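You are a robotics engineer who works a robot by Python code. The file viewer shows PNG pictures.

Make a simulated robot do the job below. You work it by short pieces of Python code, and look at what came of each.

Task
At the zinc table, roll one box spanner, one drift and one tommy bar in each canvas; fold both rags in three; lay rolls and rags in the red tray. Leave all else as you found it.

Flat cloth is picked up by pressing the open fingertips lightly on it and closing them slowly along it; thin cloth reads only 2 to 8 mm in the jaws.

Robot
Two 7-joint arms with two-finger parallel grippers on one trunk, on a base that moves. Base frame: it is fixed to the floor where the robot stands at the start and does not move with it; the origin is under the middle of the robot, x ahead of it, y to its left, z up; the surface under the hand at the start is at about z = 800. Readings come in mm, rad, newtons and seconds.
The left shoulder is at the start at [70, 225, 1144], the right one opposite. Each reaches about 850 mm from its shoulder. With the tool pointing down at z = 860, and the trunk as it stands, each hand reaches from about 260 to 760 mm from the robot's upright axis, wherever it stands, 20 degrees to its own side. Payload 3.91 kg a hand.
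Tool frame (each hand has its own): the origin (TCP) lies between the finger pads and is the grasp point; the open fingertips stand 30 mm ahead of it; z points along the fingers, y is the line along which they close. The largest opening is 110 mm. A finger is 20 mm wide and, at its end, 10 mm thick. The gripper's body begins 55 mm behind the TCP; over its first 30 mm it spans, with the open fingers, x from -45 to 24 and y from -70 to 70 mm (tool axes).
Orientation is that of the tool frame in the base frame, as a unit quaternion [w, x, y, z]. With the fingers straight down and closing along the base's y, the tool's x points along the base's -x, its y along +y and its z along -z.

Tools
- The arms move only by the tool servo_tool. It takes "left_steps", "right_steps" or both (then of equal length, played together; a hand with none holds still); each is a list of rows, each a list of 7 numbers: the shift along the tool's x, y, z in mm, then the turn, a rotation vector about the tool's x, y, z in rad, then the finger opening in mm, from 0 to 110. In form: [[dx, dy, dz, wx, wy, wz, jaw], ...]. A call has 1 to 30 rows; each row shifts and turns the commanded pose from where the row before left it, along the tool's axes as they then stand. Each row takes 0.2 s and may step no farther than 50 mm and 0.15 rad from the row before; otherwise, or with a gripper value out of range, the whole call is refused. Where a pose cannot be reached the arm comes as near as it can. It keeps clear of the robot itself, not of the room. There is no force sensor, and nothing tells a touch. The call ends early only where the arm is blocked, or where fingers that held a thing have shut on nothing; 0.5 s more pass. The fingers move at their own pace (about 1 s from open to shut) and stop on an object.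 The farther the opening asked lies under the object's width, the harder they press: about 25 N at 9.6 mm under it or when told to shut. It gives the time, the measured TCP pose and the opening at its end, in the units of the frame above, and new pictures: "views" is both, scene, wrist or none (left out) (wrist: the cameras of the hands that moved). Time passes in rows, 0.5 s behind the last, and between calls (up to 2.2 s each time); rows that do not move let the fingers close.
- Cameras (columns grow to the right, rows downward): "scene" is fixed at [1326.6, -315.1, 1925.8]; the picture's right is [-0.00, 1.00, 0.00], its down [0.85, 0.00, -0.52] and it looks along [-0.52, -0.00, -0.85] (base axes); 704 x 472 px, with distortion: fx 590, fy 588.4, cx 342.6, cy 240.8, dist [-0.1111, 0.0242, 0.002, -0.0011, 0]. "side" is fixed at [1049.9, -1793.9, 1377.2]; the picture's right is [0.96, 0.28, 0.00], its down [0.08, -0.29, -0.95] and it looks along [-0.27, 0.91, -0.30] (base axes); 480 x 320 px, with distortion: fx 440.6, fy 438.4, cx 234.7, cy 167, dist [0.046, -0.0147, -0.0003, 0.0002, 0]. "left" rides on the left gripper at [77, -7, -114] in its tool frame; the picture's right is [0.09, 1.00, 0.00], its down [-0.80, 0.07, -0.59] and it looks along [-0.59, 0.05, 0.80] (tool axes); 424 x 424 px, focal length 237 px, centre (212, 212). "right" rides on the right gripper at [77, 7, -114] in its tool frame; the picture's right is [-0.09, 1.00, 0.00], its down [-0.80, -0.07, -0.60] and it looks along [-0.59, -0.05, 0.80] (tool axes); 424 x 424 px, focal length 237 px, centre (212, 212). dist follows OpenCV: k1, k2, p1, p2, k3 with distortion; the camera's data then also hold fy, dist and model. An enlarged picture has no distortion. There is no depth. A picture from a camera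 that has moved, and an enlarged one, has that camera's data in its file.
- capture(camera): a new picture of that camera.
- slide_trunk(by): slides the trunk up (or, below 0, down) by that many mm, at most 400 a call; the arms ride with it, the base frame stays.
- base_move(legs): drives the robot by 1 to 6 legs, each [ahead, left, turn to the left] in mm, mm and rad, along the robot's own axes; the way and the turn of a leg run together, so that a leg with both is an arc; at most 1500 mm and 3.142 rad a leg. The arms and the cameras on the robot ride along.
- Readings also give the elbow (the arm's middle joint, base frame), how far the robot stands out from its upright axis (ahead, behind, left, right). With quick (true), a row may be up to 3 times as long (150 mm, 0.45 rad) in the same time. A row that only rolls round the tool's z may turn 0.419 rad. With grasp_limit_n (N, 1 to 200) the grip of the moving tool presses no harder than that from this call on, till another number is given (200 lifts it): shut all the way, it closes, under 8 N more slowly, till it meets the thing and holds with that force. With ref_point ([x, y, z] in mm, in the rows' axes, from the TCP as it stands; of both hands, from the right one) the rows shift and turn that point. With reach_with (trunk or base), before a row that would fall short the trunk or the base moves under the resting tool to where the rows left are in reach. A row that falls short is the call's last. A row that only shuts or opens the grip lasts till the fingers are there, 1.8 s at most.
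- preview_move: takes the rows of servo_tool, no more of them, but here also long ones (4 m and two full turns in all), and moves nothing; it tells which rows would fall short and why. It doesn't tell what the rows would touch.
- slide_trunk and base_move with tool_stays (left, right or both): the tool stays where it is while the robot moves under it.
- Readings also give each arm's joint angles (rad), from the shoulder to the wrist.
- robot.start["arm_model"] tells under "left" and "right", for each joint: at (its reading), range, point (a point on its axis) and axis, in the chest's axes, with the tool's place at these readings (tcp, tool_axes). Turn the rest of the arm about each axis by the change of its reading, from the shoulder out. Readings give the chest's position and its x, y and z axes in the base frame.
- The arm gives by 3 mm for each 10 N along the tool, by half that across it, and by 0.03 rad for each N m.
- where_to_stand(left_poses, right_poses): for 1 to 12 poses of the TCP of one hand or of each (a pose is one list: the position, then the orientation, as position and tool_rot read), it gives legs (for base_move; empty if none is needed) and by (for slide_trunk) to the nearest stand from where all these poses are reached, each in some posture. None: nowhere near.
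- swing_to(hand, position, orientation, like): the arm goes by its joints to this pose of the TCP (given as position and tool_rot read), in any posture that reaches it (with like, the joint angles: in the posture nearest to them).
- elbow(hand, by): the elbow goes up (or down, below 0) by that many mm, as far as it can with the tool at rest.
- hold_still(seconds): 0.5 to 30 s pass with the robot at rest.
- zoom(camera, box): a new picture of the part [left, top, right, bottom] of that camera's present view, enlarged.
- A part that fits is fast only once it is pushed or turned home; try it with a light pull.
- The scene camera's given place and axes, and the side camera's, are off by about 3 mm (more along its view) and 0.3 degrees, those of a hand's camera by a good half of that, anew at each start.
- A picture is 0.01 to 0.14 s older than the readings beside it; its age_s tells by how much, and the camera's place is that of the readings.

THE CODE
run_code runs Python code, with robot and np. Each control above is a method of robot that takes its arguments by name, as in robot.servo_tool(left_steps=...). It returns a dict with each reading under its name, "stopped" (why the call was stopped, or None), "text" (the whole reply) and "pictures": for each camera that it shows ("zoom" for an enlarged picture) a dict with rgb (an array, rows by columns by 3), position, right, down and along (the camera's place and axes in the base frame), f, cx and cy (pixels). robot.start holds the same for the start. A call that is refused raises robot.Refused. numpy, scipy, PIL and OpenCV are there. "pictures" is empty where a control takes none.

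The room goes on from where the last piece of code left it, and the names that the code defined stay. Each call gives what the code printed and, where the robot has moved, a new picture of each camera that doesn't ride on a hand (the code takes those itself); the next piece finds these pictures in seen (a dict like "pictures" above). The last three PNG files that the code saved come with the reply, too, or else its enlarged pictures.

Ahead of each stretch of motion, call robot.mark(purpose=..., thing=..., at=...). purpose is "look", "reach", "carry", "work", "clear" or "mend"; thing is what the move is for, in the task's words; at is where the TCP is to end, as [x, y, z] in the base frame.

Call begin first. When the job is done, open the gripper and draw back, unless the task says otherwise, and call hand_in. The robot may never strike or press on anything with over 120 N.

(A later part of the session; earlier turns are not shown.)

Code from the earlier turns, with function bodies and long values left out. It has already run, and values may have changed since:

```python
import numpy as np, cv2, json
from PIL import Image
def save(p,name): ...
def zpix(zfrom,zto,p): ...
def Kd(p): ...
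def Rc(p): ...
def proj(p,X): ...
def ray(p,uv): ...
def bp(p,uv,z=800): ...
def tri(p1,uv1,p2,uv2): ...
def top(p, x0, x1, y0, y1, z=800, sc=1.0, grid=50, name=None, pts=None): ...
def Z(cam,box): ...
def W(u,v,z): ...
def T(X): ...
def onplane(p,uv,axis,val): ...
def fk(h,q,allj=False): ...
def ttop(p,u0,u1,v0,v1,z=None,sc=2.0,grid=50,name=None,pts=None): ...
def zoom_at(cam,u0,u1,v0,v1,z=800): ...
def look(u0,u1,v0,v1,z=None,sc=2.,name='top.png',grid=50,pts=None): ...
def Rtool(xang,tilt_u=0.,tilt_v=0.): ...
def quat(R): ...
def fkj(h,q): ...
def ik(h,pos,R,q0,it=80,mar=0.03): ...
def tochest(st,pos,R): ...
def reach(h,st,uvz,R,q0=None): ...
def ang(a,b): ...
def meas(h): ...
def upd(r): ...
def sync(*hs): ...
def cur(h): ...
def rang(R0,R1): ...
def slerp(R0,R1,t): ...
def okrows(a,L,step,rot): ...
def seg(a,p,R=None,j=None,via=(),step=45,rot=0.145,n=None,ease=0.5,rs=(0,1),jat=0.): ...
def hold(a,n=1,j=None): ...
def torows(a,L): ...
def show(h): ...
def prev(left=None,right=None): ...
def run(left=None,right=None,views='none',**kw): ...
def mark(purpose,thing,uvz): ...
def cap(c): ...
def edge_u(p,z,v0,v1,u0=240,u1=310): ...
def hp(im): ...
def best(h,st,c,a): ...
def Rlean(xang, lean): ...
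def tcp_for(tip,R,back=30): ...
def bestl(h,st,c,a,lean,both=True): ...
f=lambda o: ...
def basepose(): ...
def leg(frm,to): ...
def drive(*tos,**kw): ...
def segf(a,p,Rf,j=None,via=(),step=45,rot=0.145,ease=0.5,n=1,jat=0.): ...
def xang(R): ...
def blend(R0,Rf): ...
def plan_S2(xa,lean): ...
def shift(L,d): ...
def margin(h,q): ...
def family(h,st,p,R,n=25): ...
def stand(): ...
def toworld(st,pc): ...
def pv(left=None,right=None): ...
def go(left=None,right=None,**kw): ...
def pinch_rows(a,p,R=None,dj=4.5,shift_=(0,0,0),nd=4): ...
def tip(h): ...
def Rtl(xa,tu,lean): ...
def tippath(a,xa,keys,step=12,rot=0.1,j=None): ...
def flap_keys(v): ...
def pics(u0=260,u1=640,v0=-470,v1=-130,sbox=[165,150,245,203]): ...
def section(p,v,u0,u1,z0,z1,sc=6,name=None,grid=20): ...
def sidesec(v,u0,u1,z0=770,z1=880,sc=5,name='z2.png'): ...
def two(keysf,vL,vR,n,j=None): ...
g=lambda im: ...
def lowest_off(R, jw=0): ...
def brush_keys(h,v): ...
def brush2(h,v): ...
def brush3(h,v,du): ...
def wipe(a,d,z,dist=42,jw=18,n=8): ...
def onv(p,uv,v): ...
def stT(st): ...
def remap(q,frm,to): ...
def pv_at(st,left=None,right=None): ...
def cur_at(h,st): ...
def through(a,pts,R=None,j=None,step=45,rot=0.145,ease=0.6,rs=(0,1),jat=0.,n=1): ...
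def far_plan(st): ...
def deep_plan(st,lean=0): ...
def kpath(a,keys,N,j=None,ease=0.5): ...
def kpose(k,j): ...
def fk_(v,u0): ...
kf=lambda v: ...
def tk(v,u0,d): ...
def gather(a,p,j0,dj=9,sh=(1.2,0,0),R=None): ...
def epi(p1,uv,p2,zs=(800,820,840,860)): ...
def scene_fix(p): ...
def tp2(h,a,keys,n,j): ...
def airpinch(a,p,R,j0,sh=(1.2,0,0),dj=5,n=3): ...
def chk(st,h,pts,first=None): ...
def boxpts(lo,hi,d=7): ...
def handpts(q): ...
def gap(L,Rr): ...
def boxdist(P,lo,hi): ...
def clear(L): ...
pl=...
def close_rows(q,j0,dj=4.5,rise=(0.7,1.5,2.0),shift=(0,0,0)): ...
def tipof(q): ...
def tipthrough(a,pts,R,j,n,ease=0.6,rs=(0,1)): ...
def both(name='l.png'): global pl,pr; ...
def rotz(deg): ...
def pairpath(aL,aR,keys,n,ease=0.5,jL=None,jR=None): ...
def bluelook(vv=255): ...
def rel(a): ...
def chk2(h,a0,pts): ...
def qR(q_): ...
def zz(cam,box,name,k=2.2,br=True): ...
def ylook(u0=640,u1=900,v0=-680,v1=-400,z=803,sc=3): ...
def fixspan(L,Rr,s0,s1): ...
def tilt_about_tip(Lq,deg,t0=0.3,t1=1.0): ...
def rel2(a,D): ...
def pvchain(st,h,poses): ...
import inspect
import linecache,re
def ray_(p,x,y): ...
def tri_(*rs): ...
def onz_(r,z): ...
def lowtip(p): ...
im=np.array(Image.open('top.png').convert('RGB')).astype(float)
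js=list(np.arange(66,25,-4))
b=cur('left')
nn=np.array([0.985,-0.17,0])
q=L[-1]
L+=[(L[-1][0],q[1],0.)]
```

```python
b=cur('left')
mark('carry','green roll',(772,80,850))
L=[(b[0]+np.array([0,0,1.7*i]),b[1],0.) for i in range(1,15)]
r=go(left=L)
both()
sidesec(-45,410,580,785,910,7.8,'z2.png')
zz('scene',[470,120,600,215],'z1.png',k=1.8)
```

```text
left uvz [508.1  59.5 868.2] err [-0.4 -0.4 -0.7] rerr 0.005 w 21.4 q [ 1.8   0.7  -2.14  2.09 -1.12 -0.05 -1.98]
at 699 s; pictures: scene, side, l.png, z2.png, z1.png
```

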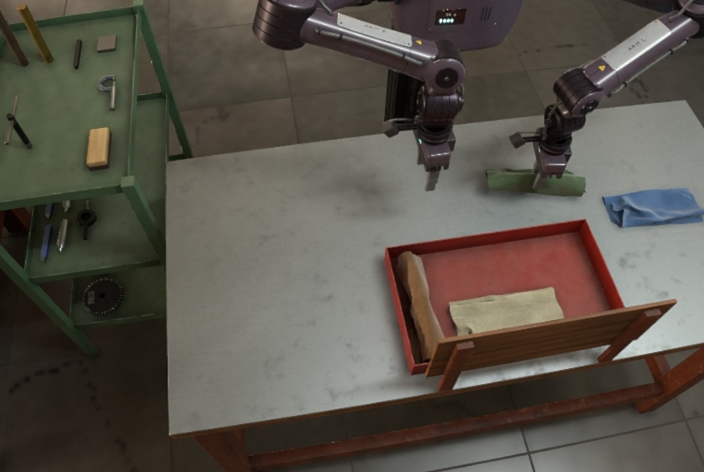

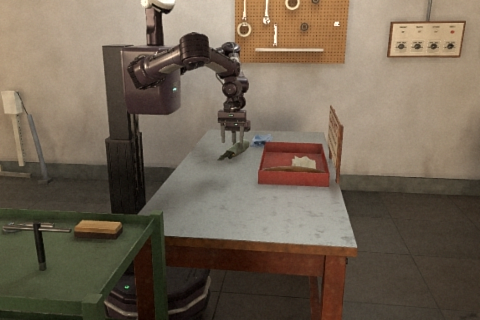

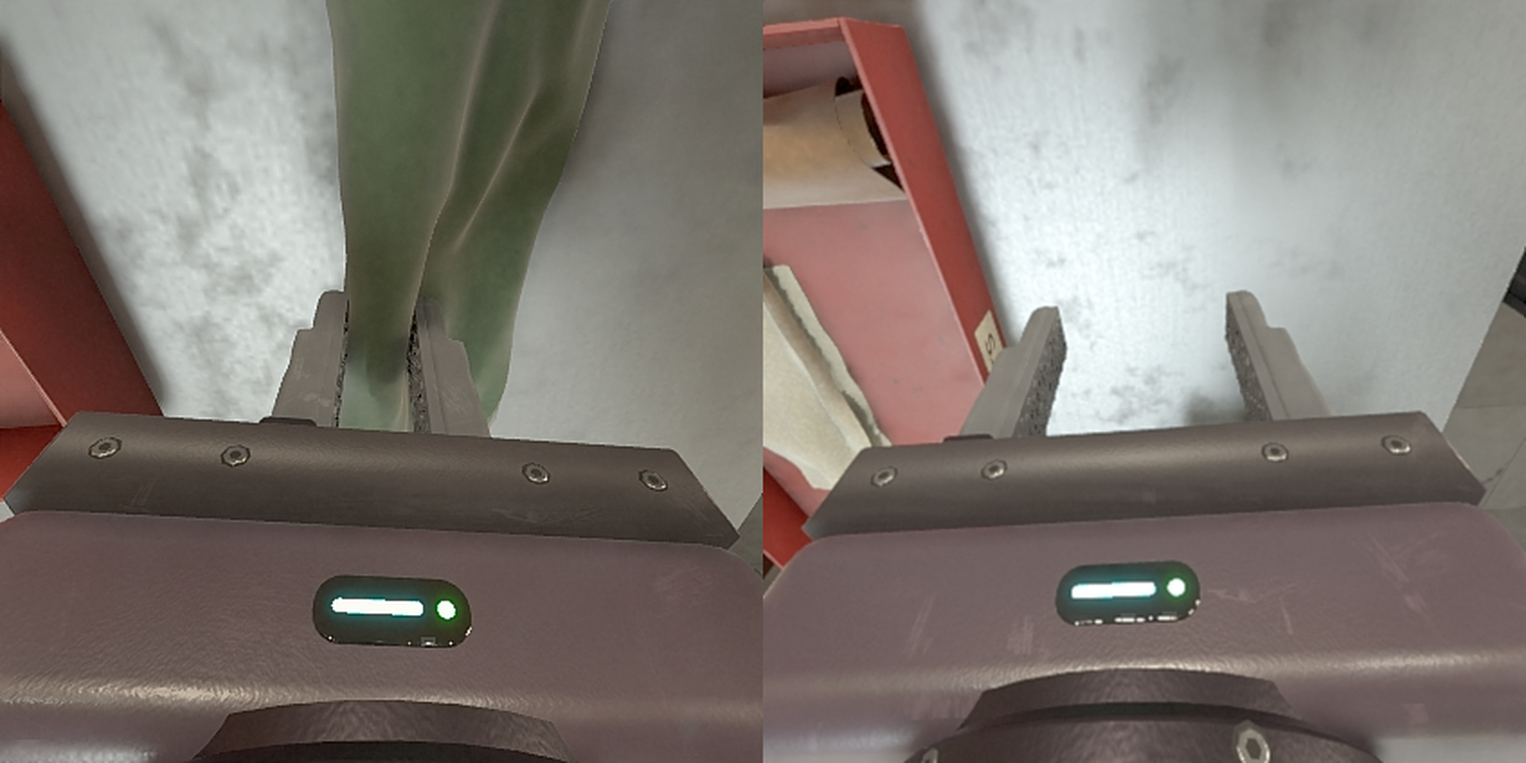

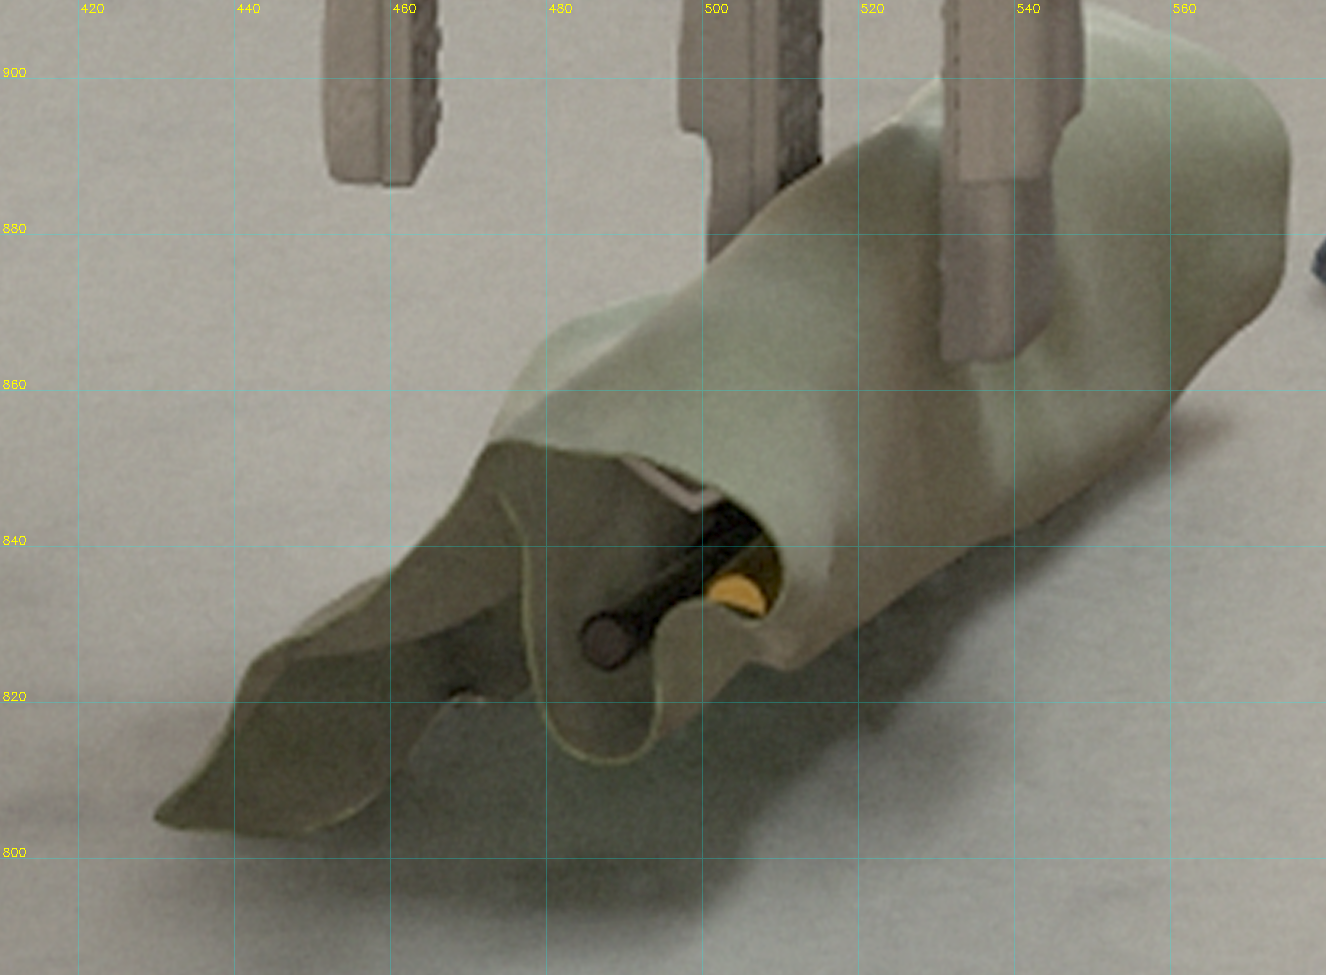

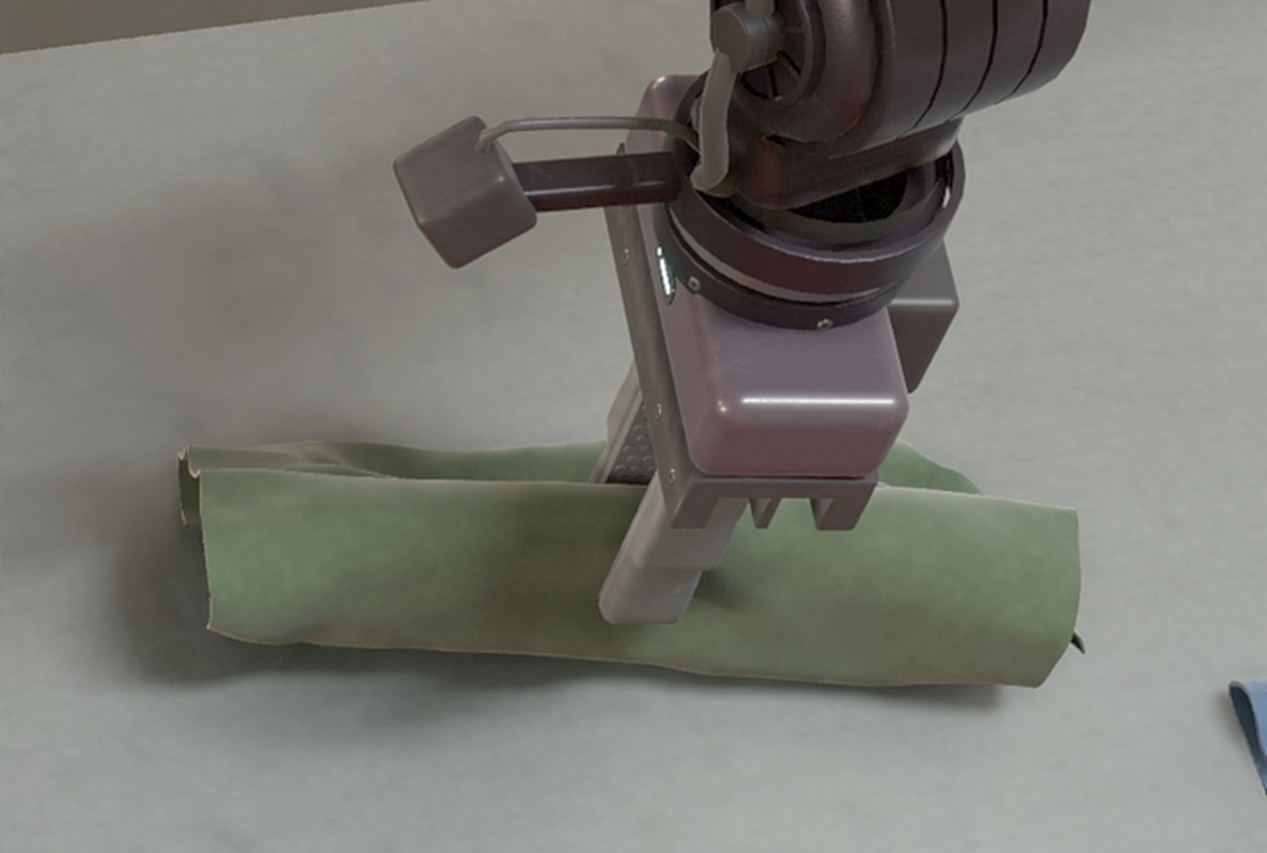

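```python
b=cur('left')
L=[(b[0]+np.array([0,0,2.5*i]),b[1],0.) for i in range(1,8)]
r=go(left=L)
sidesec(-45,410,580,785,930,7.8,'z2.png')
zz('scene',[470,110,600,215],'z1.png',k=1.8)
```

```text
left uvz [508.   59.4 886.5] err [-0.4 -0.5  0.1] rerr 0.005 w 21.4 q [ 1.84  0.71 -2.12  2.12 -1.15 -0.02 -1.96]
at 702 s; pictures: scene, side, z2.png, z1.png
```

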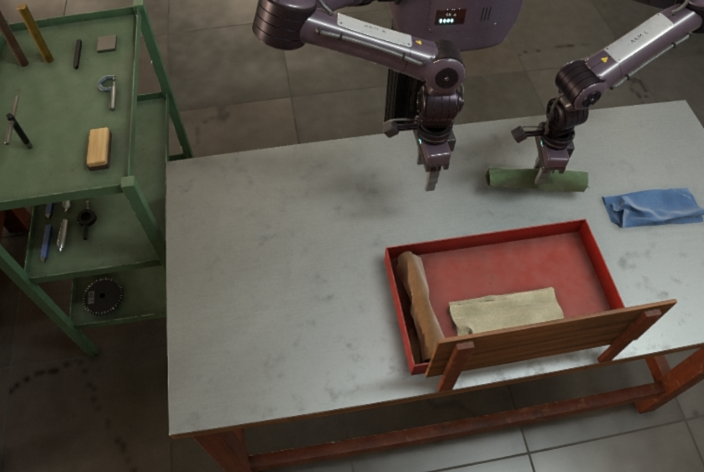

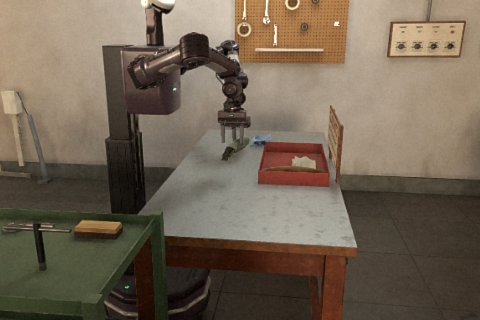

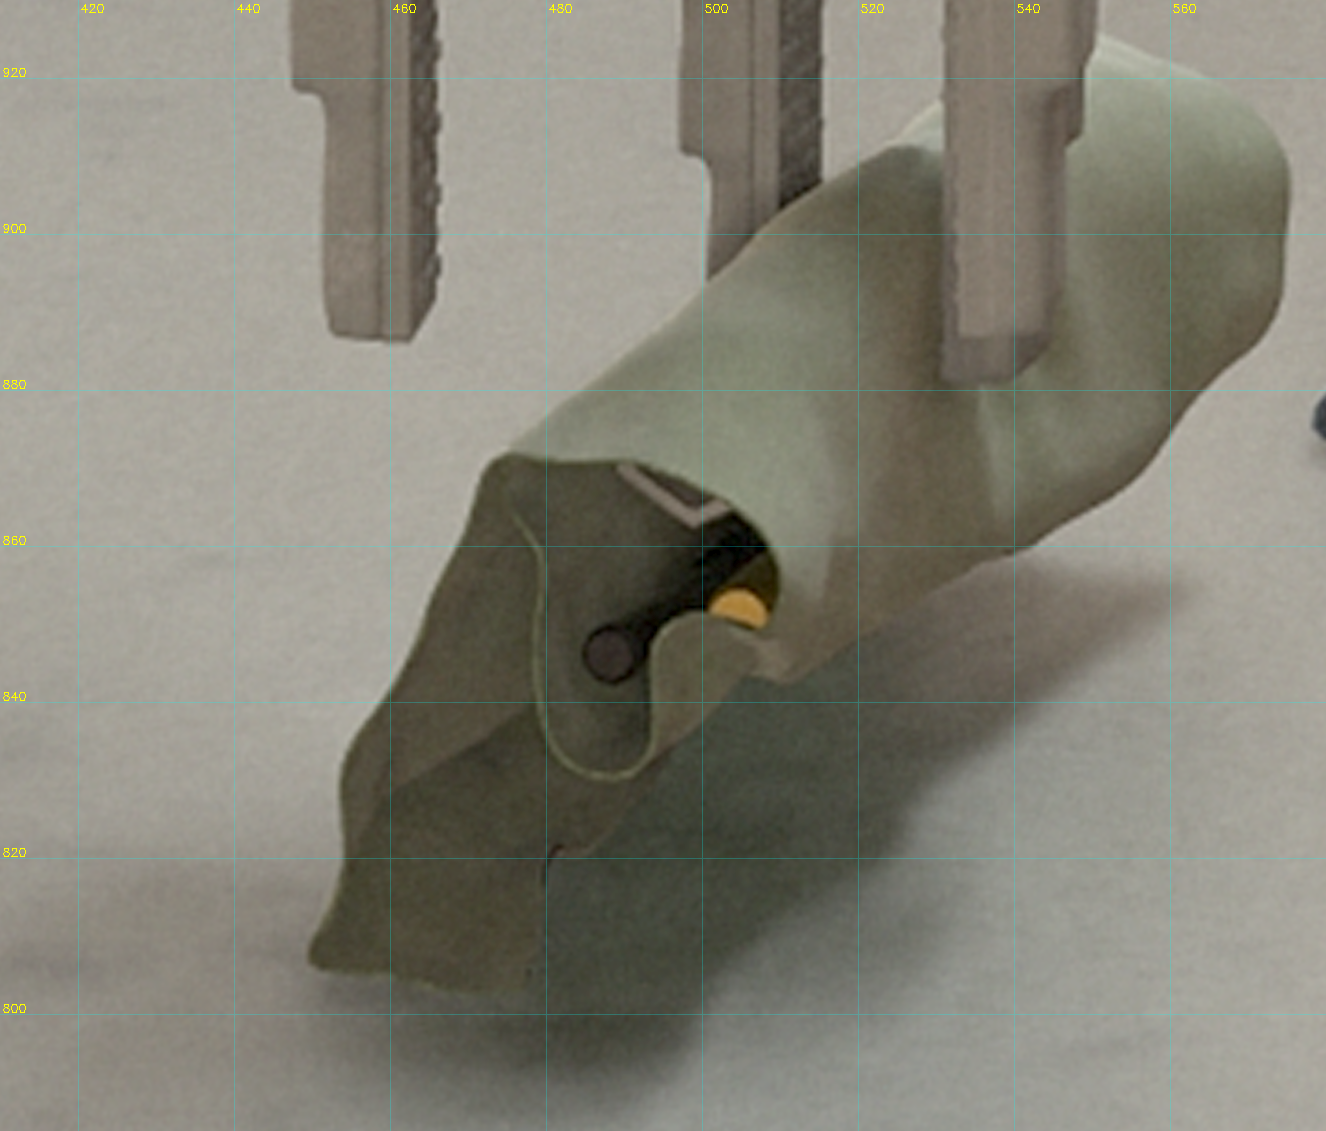

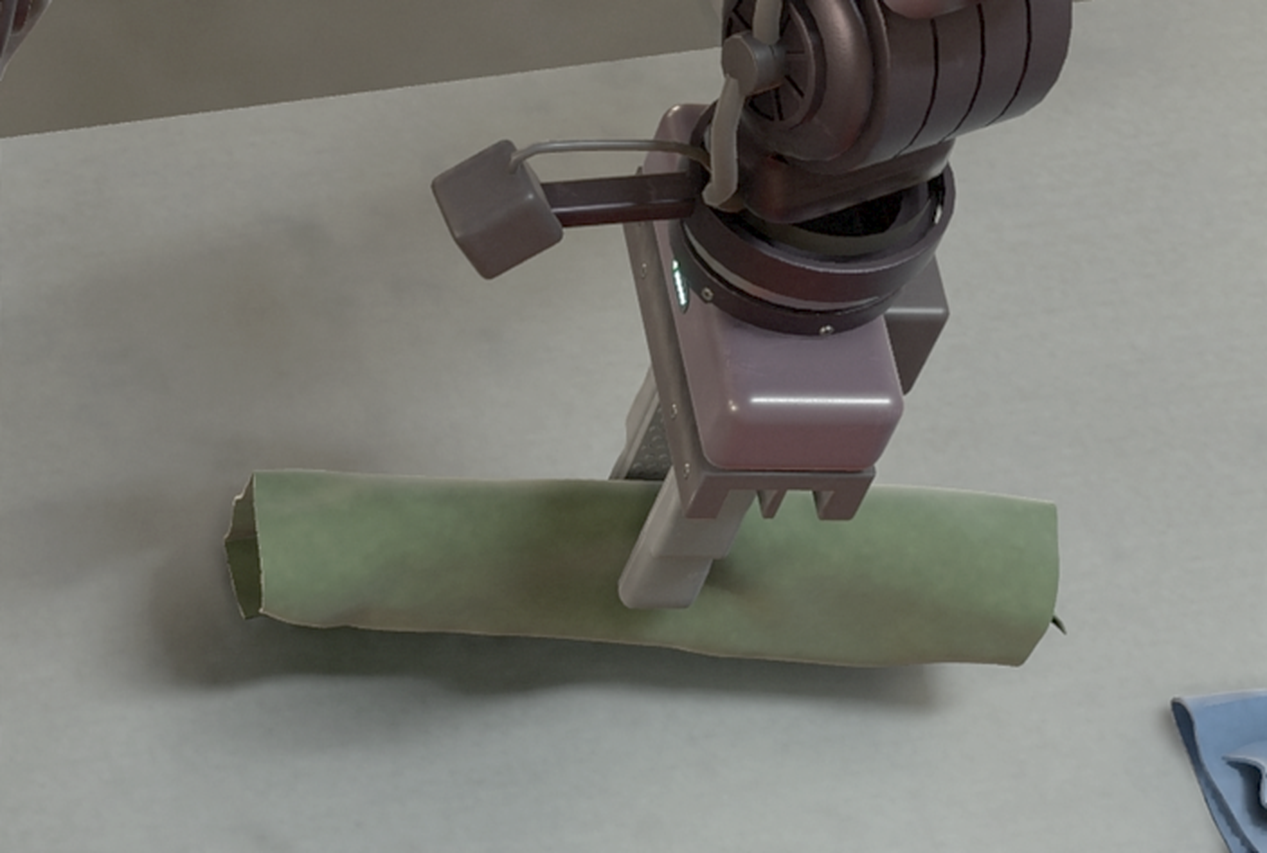

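```python
b=cur('left'); a=cur('right')
L=through(b,[(513,60,925),(555,66,958),(660,84,966),(781,98,962)],Rtool(0),0,n=30,ease=0.9,rs=(0.12,0.95))
print(len(L),clear(L),min(gap(L,[a])))
r=go(left=L)
ylook(580,950,-20,220,z=915,sc=3)
sidesec(98,600,950,780,1010,3.8,'z2.png')
both()
```

```text
30 {'sign': 42, 'near': 77, 'far': 133, 'lw': 76, 'rw': 325} 131
left uvz [779.9  98.4 963.4] err [-1.1  0.4  1.4] rerr 0.006 w 21.4 q [ 1.79  0.2  -2.17  0.76 -1.32  0.55 -1.  ]
at 709 s; pictures: scene, side, top.png, z2.png, l.png
```

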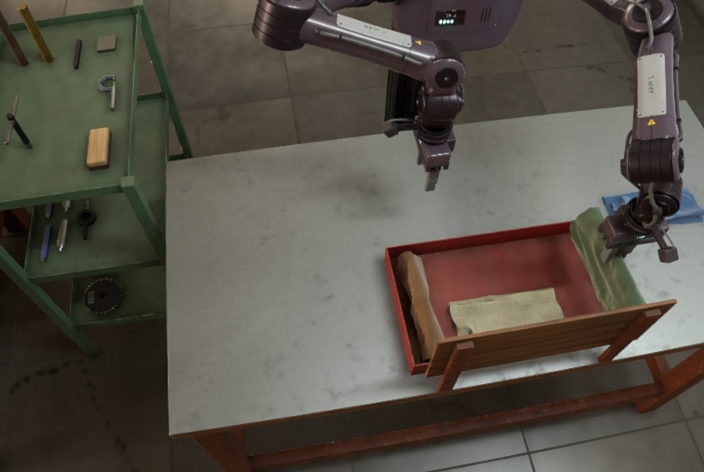

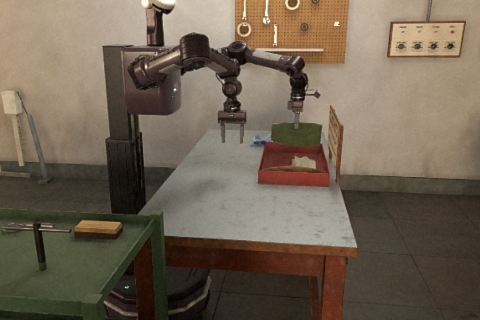

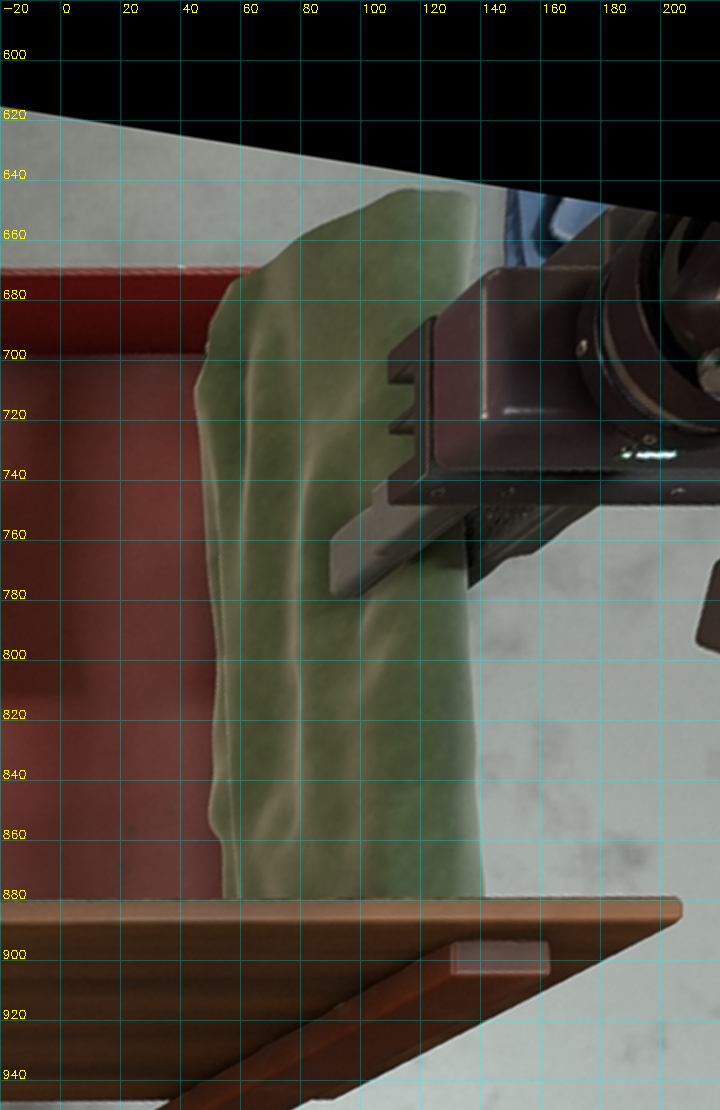

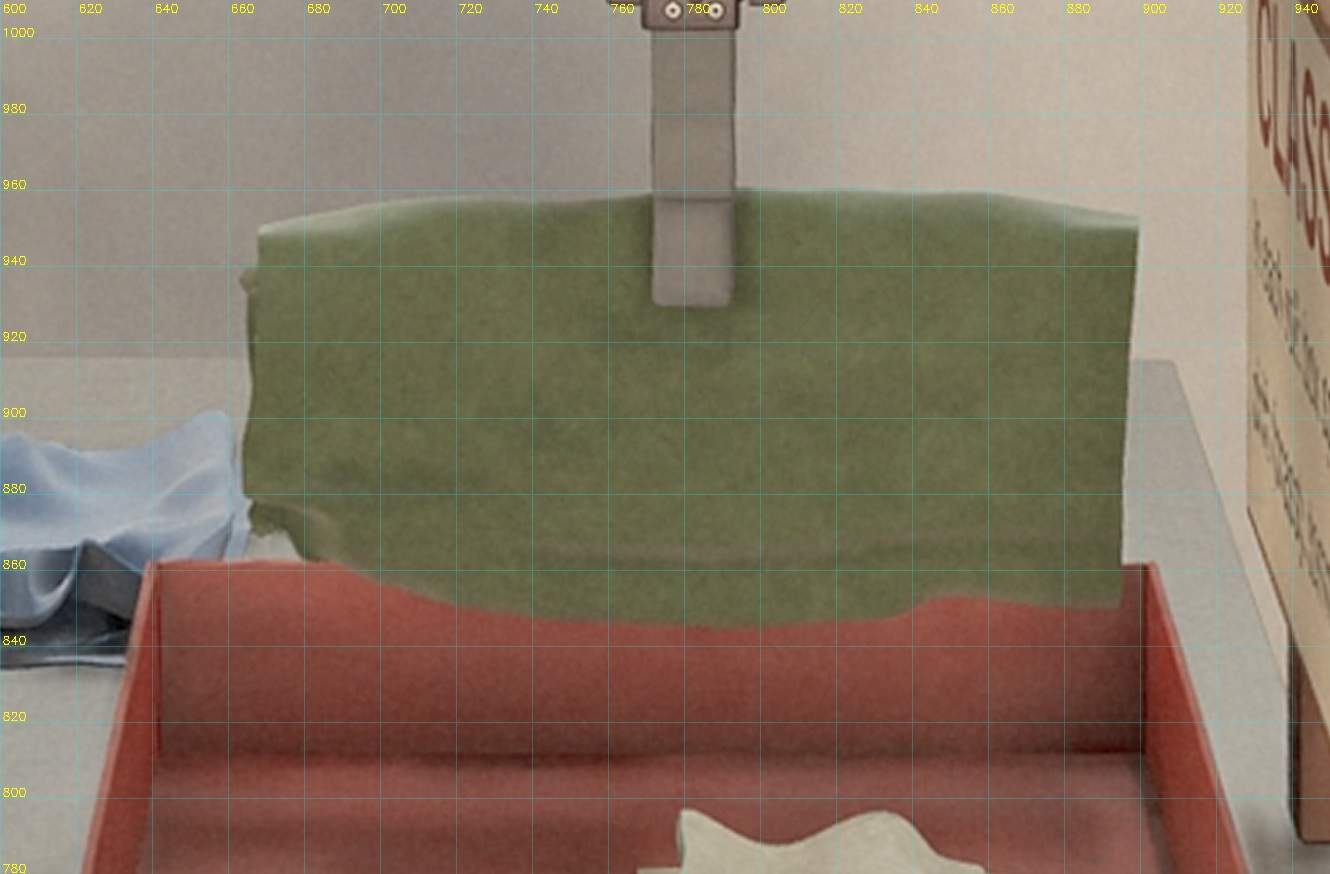

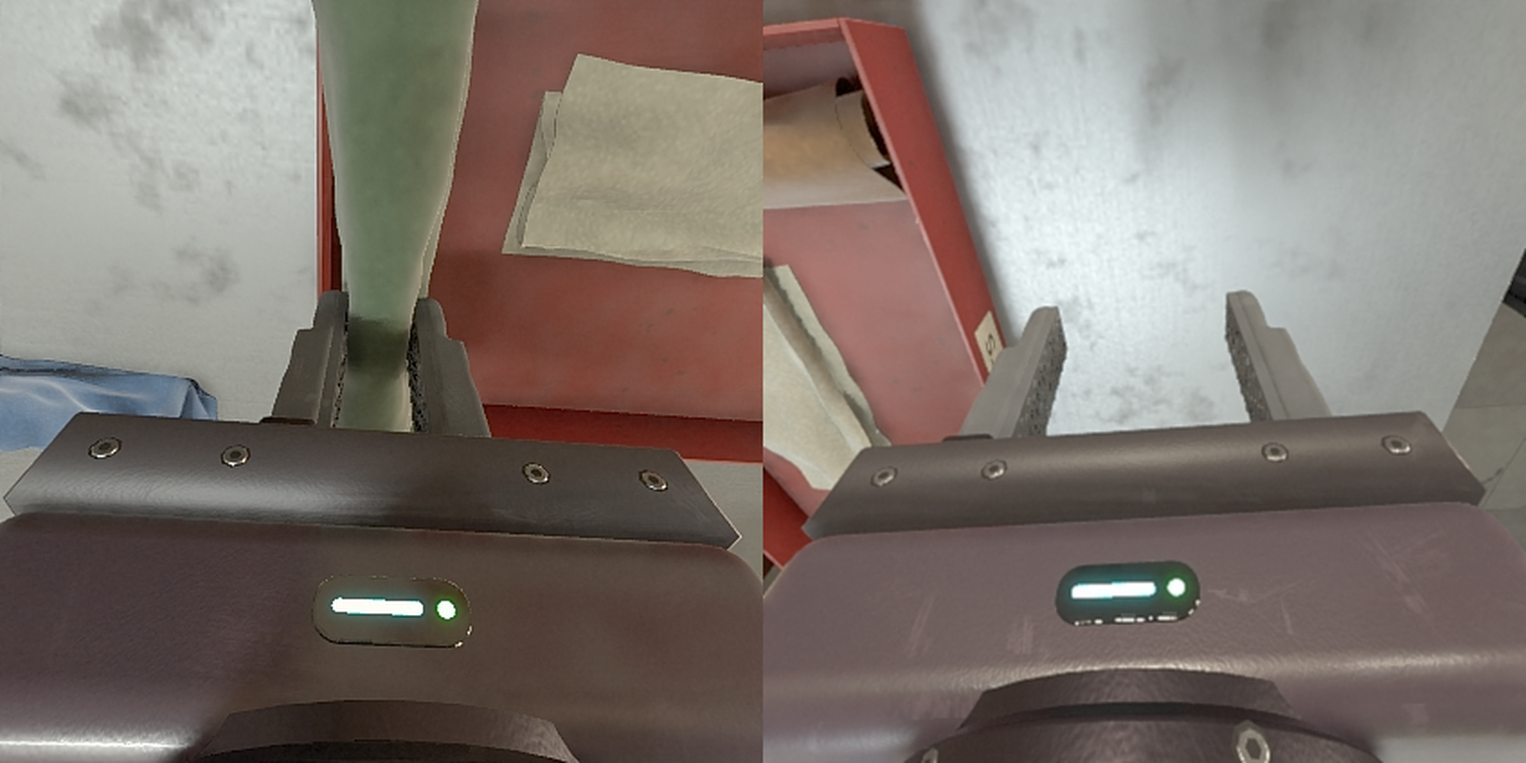

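```python
b=cur('left')
L=through(b,[(773,107,938),(773,109,919),(773,97,905),(773,85,890),(773,77,876),(773,74,864)],Rtool(0),0,n=22,ease=0.6)
print(len(L),clear(L),[(int(q[0][1]),int(q[0][2])) for q in L])
r=go(left=L)
ylook(600,930,-20,180,z=820,sc=3)
sidesec(74,600,950,780,960,3.8,'z2.png')
both()
```

```text
22 {'sign': 42, 'near': 108, 'far': 104, 'lw': 24, 'rw': 335} [(99, 960), (100, 957), (101, 954), (103, 950), (105, 945), (106, 940), (107, 934), (108, 928), (108, 922), (107, 915), (103, 910), (98, 906), (94, 901), (89, 896), (86, 891), (82, 886), (79, 882), (77, 877), (76, 873), (75, 869), (74, 866), (74, 864)]
left uvz [771.3  74.6 865.3] err [-1.7  0.6  1.3] rerr 0.005 w 21.4 q [ 1.6   0.16 -2.16  0.72 -1.18  0.45 -0.92]
at 714 s; pictures: scene, side, top.png, z2.png, l.png
```

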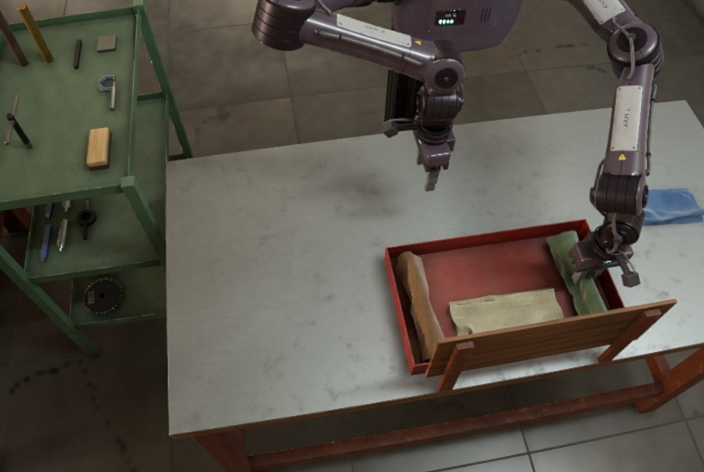

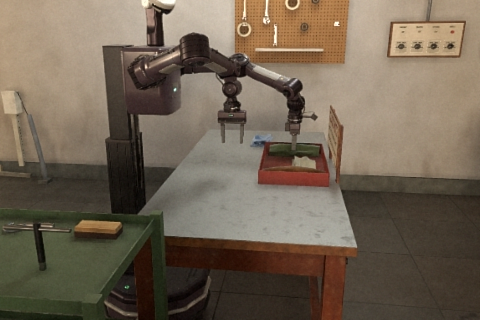

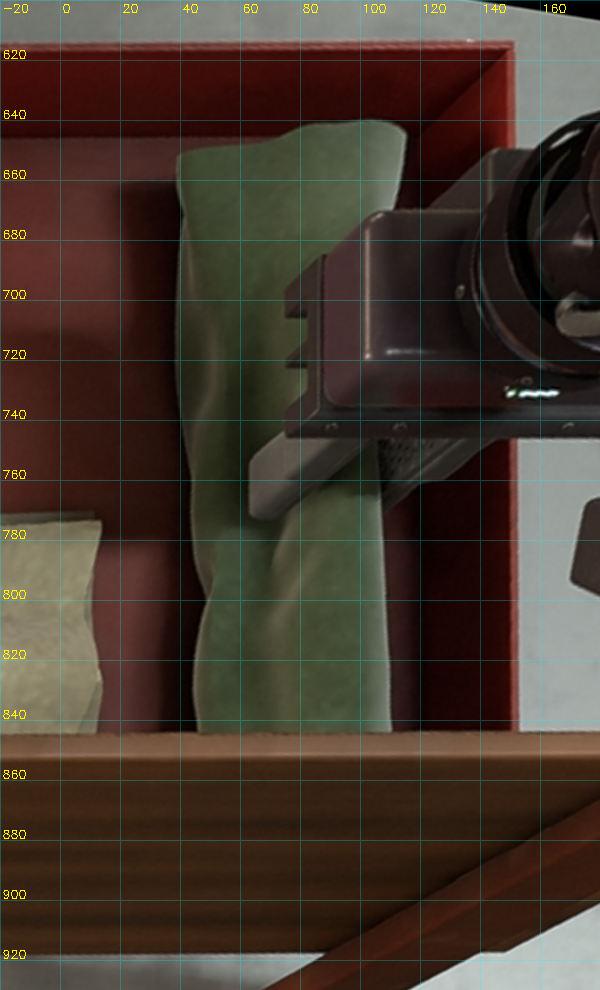

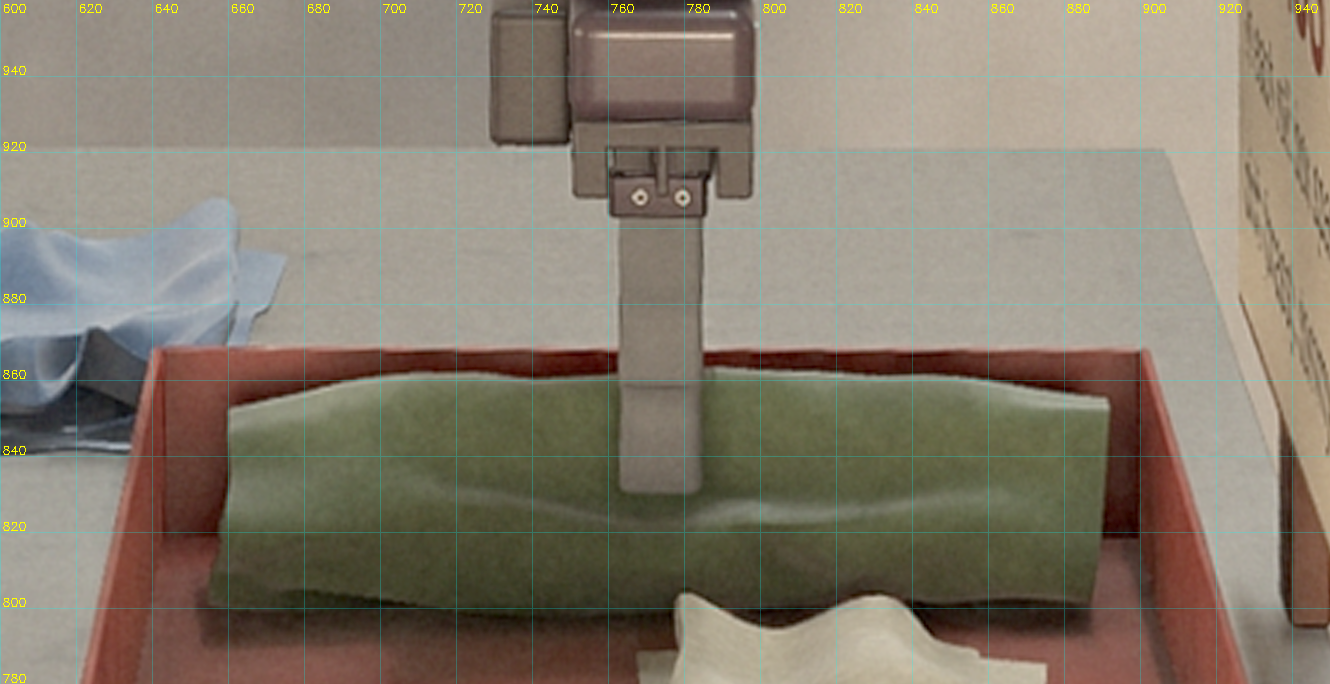

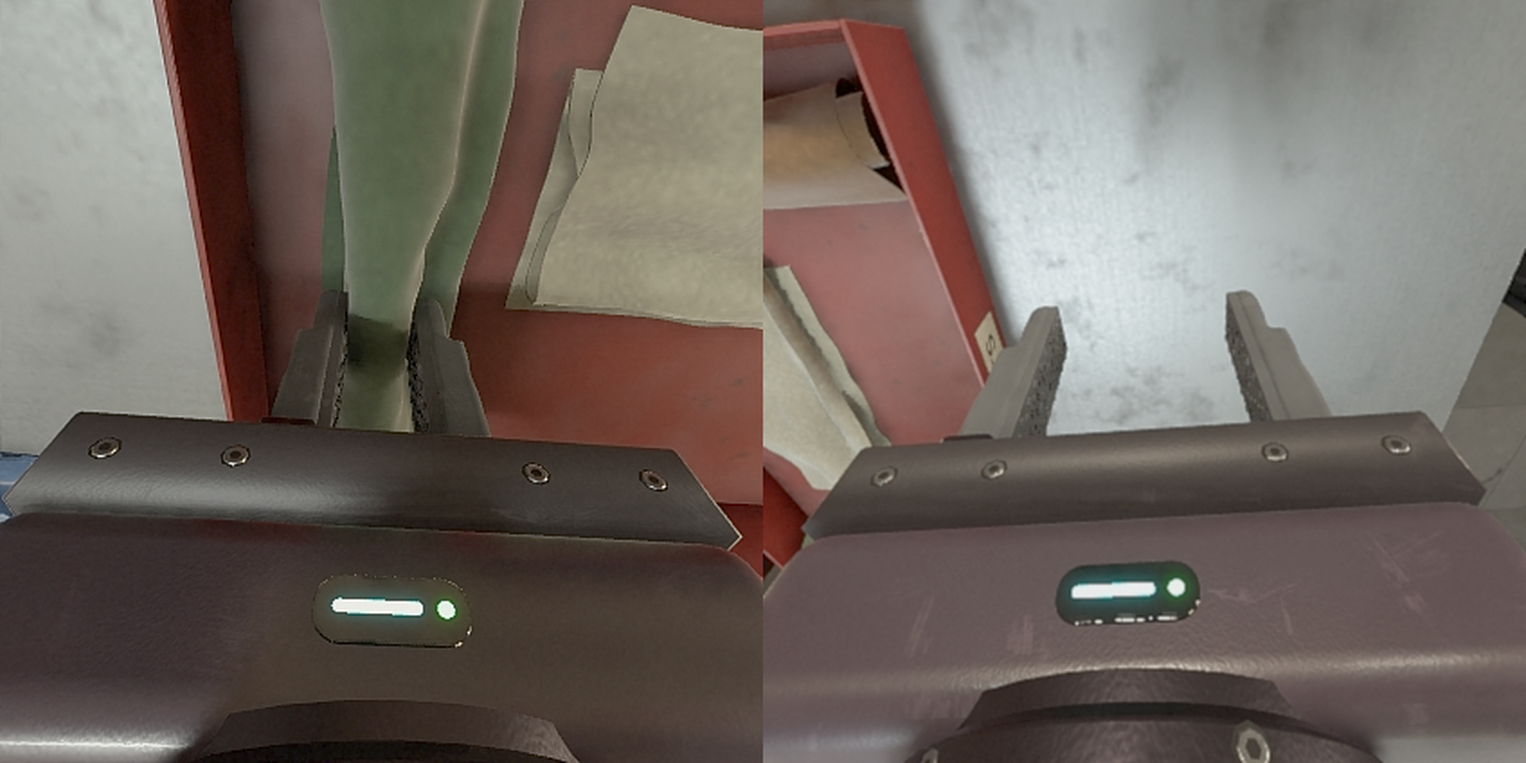

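```python
b=cur('left')
L=[(b[0]+np.array([0,-0.6*i,-1.7*i]),b[1],0.) for i in range(1,8)]
r=go(left=L)
mark('clear','green roll',(745,70,960))
b=cur('left')
L=[(b[0],b[1],float(j)) for j in (14,19,23,27,31,35,40,45,50)]
r=go(left=L)
ylook(600,930,-20,180,z=820,sc=3)
both()
```

```text
left uvz [771.8  70.1 853.9] err [-1.2  0.3  1.8] rerr 0.006 w 21.4 q [ 1.57  0.13 -2.17  0.68 -1.17  0.46 -0.92]
left uvz [772.3  70.  852.6] err [-0.7  0.2  0.5] rerr 0.003 w 50.3 q [ 1.57  0.13 -2.17  0.67 -1.17  0.45 -0.92]
at 729 s; pictures: scene, side, top.png, l.png
```

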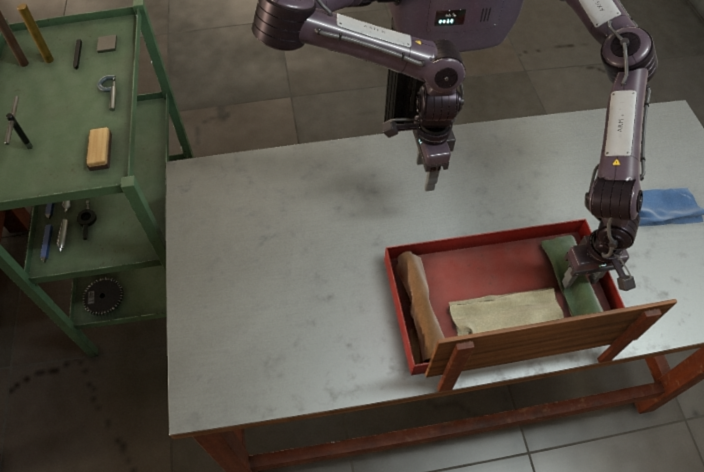

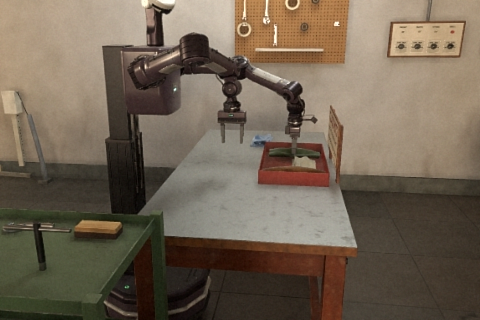

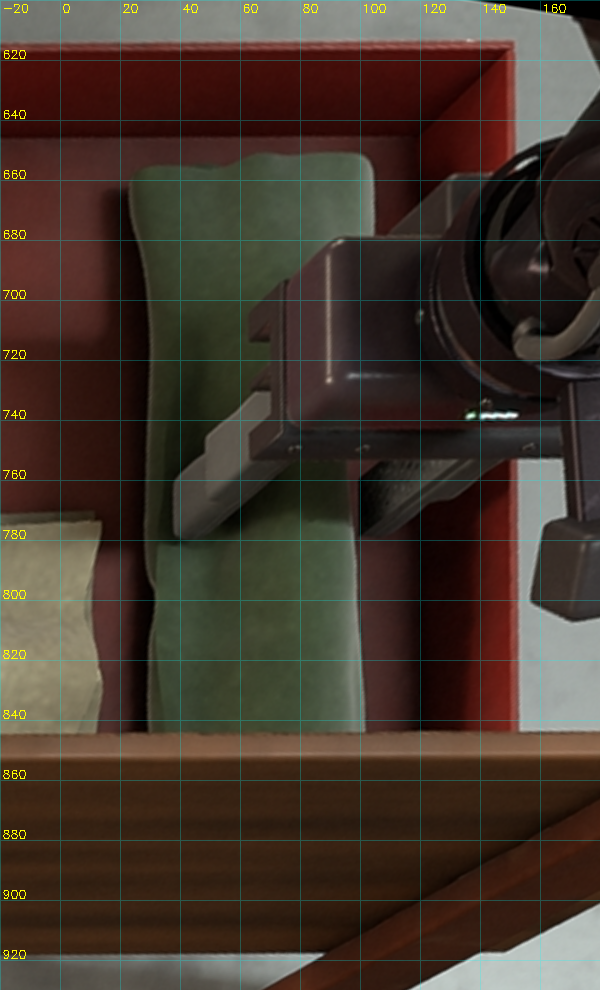

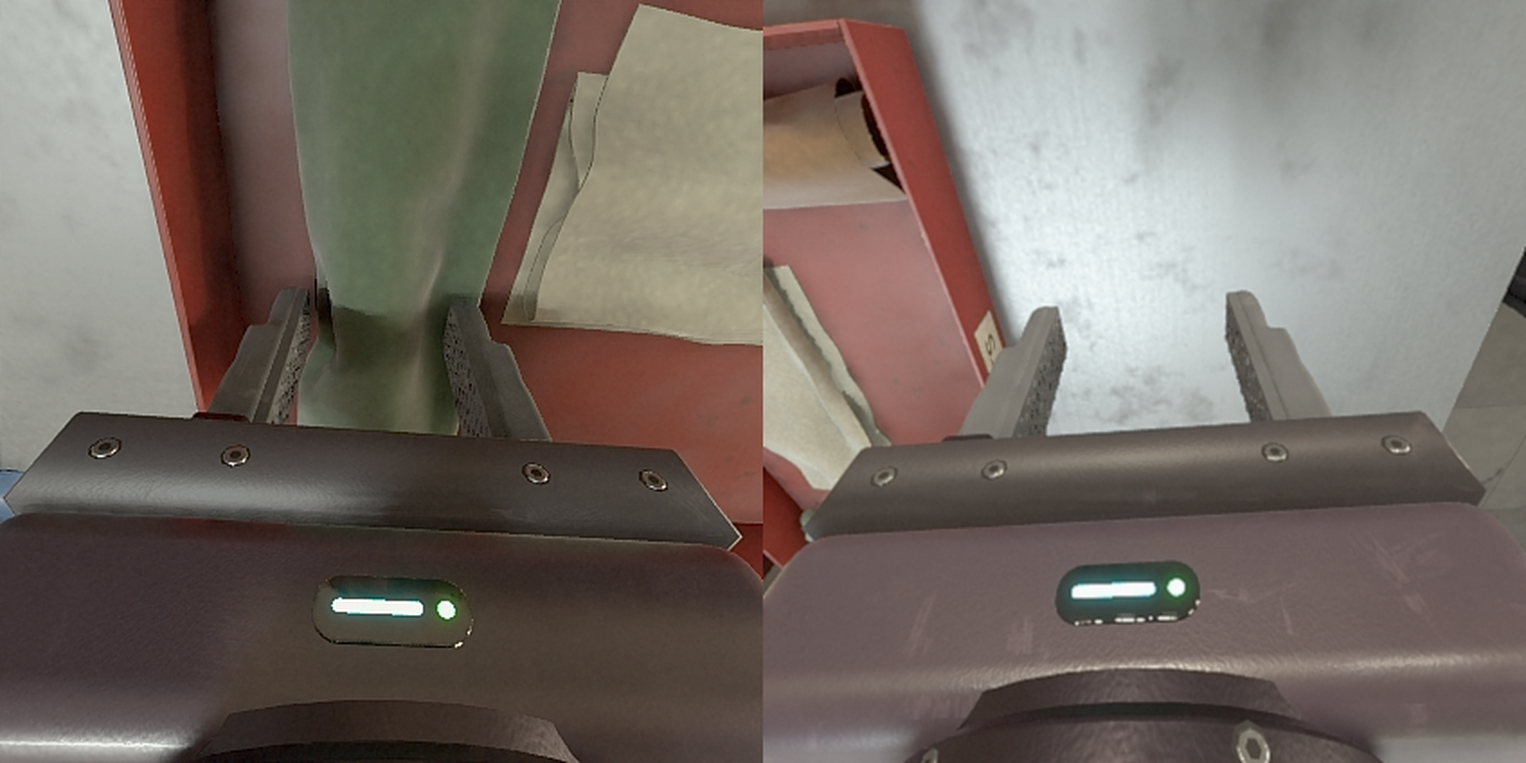

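```python
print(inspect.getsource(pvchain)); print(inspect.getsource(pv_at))
for st in [(180,60,0,72),(200,70,0,72),(220,80,0,72)]:
    print(st)
    print(' R',pvchain(st,'right',[((600,257,930),Rtool(-90)),((600,257,831),Rtool(-90)),((640,50,945),Rtool(-90)),((720,-187,940),Rtool(-90)),((700,-187,835),Rtool(-90))])[:200])
    print(' L',pvchain(st,'left',[((600,430,930),Rtool(-90)),((600,430,831),Rtool(-90)),((640,223,945),Rtool(-90)),((720,-14,940),Rtool(-90)),((700,-14,835),Rtool(-90))])[:200])
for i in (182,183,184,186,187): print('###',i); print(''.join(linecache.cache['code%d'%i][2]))
```

```text
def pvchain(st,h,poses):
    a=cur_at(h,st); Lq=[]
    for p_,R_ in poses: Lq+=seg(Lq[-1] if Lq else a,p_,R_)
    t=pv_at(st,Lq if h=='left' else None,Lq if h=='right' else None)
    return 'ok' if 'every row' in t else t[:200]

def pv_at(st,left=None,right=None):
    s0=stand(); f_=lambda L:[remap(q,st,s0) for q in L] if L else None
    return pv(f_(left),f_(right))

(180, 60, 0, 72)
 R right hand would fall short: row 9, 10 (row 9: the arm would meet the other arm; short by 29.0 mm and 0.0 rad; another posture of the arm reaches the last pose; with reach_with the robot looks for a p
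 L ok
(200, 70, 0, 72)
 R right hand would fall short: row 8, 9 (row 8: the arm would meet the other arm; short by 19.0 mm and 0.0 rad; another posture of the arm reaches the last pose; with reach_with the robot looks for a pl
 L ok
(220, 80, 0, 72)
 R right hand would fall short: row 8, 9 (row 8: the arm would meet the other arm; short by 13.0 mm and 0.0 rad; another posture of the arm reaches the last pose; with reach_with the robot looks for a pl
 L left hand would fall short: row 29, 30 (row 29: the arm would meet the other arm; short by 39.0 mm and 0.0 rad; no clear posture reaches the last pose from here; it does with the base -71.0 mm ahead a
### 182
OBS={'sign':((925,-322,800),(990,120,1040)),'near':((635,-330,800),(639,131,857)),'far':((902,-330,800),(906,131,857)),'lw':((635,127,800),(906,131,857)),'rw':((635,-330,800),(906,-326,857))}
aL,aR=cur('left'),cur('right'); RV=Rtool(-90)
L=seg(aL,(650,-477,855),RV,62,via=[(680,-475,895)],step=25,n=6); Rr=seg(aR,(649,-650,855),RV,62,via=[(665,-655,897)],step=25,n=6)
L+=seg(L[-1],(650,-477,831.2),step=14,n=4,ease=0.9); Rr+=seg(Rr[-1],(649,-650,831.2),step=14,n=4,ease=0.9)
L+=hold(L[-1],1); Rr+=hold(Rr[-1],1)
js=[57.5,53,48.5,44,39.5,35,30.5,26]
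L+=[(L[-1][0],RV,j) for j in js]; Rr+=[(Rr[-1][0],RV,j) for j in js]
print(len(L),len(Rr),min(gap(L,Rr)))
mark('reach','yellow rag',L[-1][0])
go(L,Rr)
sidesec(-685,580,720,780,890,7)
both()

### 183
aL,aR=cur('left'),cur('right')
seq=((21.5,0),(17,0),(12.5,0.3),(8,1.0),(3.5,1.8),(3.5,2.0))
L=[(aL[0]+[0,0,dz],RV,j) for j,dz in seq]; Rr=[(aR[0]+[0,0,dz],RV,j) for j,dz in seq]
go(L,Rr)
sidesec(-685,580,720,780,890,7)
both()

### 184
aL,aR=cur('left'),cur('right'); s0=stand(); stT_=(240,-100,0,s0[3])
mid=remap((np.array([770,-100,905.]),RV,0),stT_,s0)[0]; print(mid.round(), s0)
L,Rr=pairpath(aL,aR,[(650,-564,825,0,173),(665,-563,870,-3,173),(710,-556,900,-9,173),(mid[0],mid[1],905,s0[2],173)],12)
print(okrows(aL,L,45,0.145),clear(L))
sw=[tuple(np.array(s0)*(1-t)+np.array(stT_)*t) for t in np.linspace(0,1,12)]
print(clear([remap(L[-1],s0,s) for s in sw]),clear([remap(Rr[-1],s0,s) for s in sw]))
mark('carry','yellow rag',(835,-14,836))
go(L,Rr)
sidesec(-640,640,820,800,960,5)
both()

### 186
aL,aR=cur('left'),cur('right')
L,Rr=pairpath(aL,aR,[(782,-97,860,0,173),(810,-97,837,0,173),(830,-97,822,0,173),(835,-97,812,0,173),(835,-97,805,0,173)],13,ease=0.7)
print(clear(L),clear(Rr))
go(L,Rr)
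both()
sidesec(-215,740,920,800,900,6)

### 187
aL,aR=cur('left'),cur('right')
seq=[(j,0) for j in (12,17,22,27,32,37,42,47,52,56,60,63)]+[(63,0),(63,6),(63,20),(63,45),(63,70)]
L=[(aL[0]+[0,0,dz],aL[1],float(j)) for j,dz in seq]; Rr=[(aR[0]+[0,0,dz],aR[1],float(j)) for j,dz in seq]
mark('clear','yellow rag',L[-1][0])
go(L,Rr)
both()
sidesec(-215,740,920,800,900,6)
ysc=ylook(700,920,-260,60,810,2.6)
at 729 s; pictures: scene, side
```

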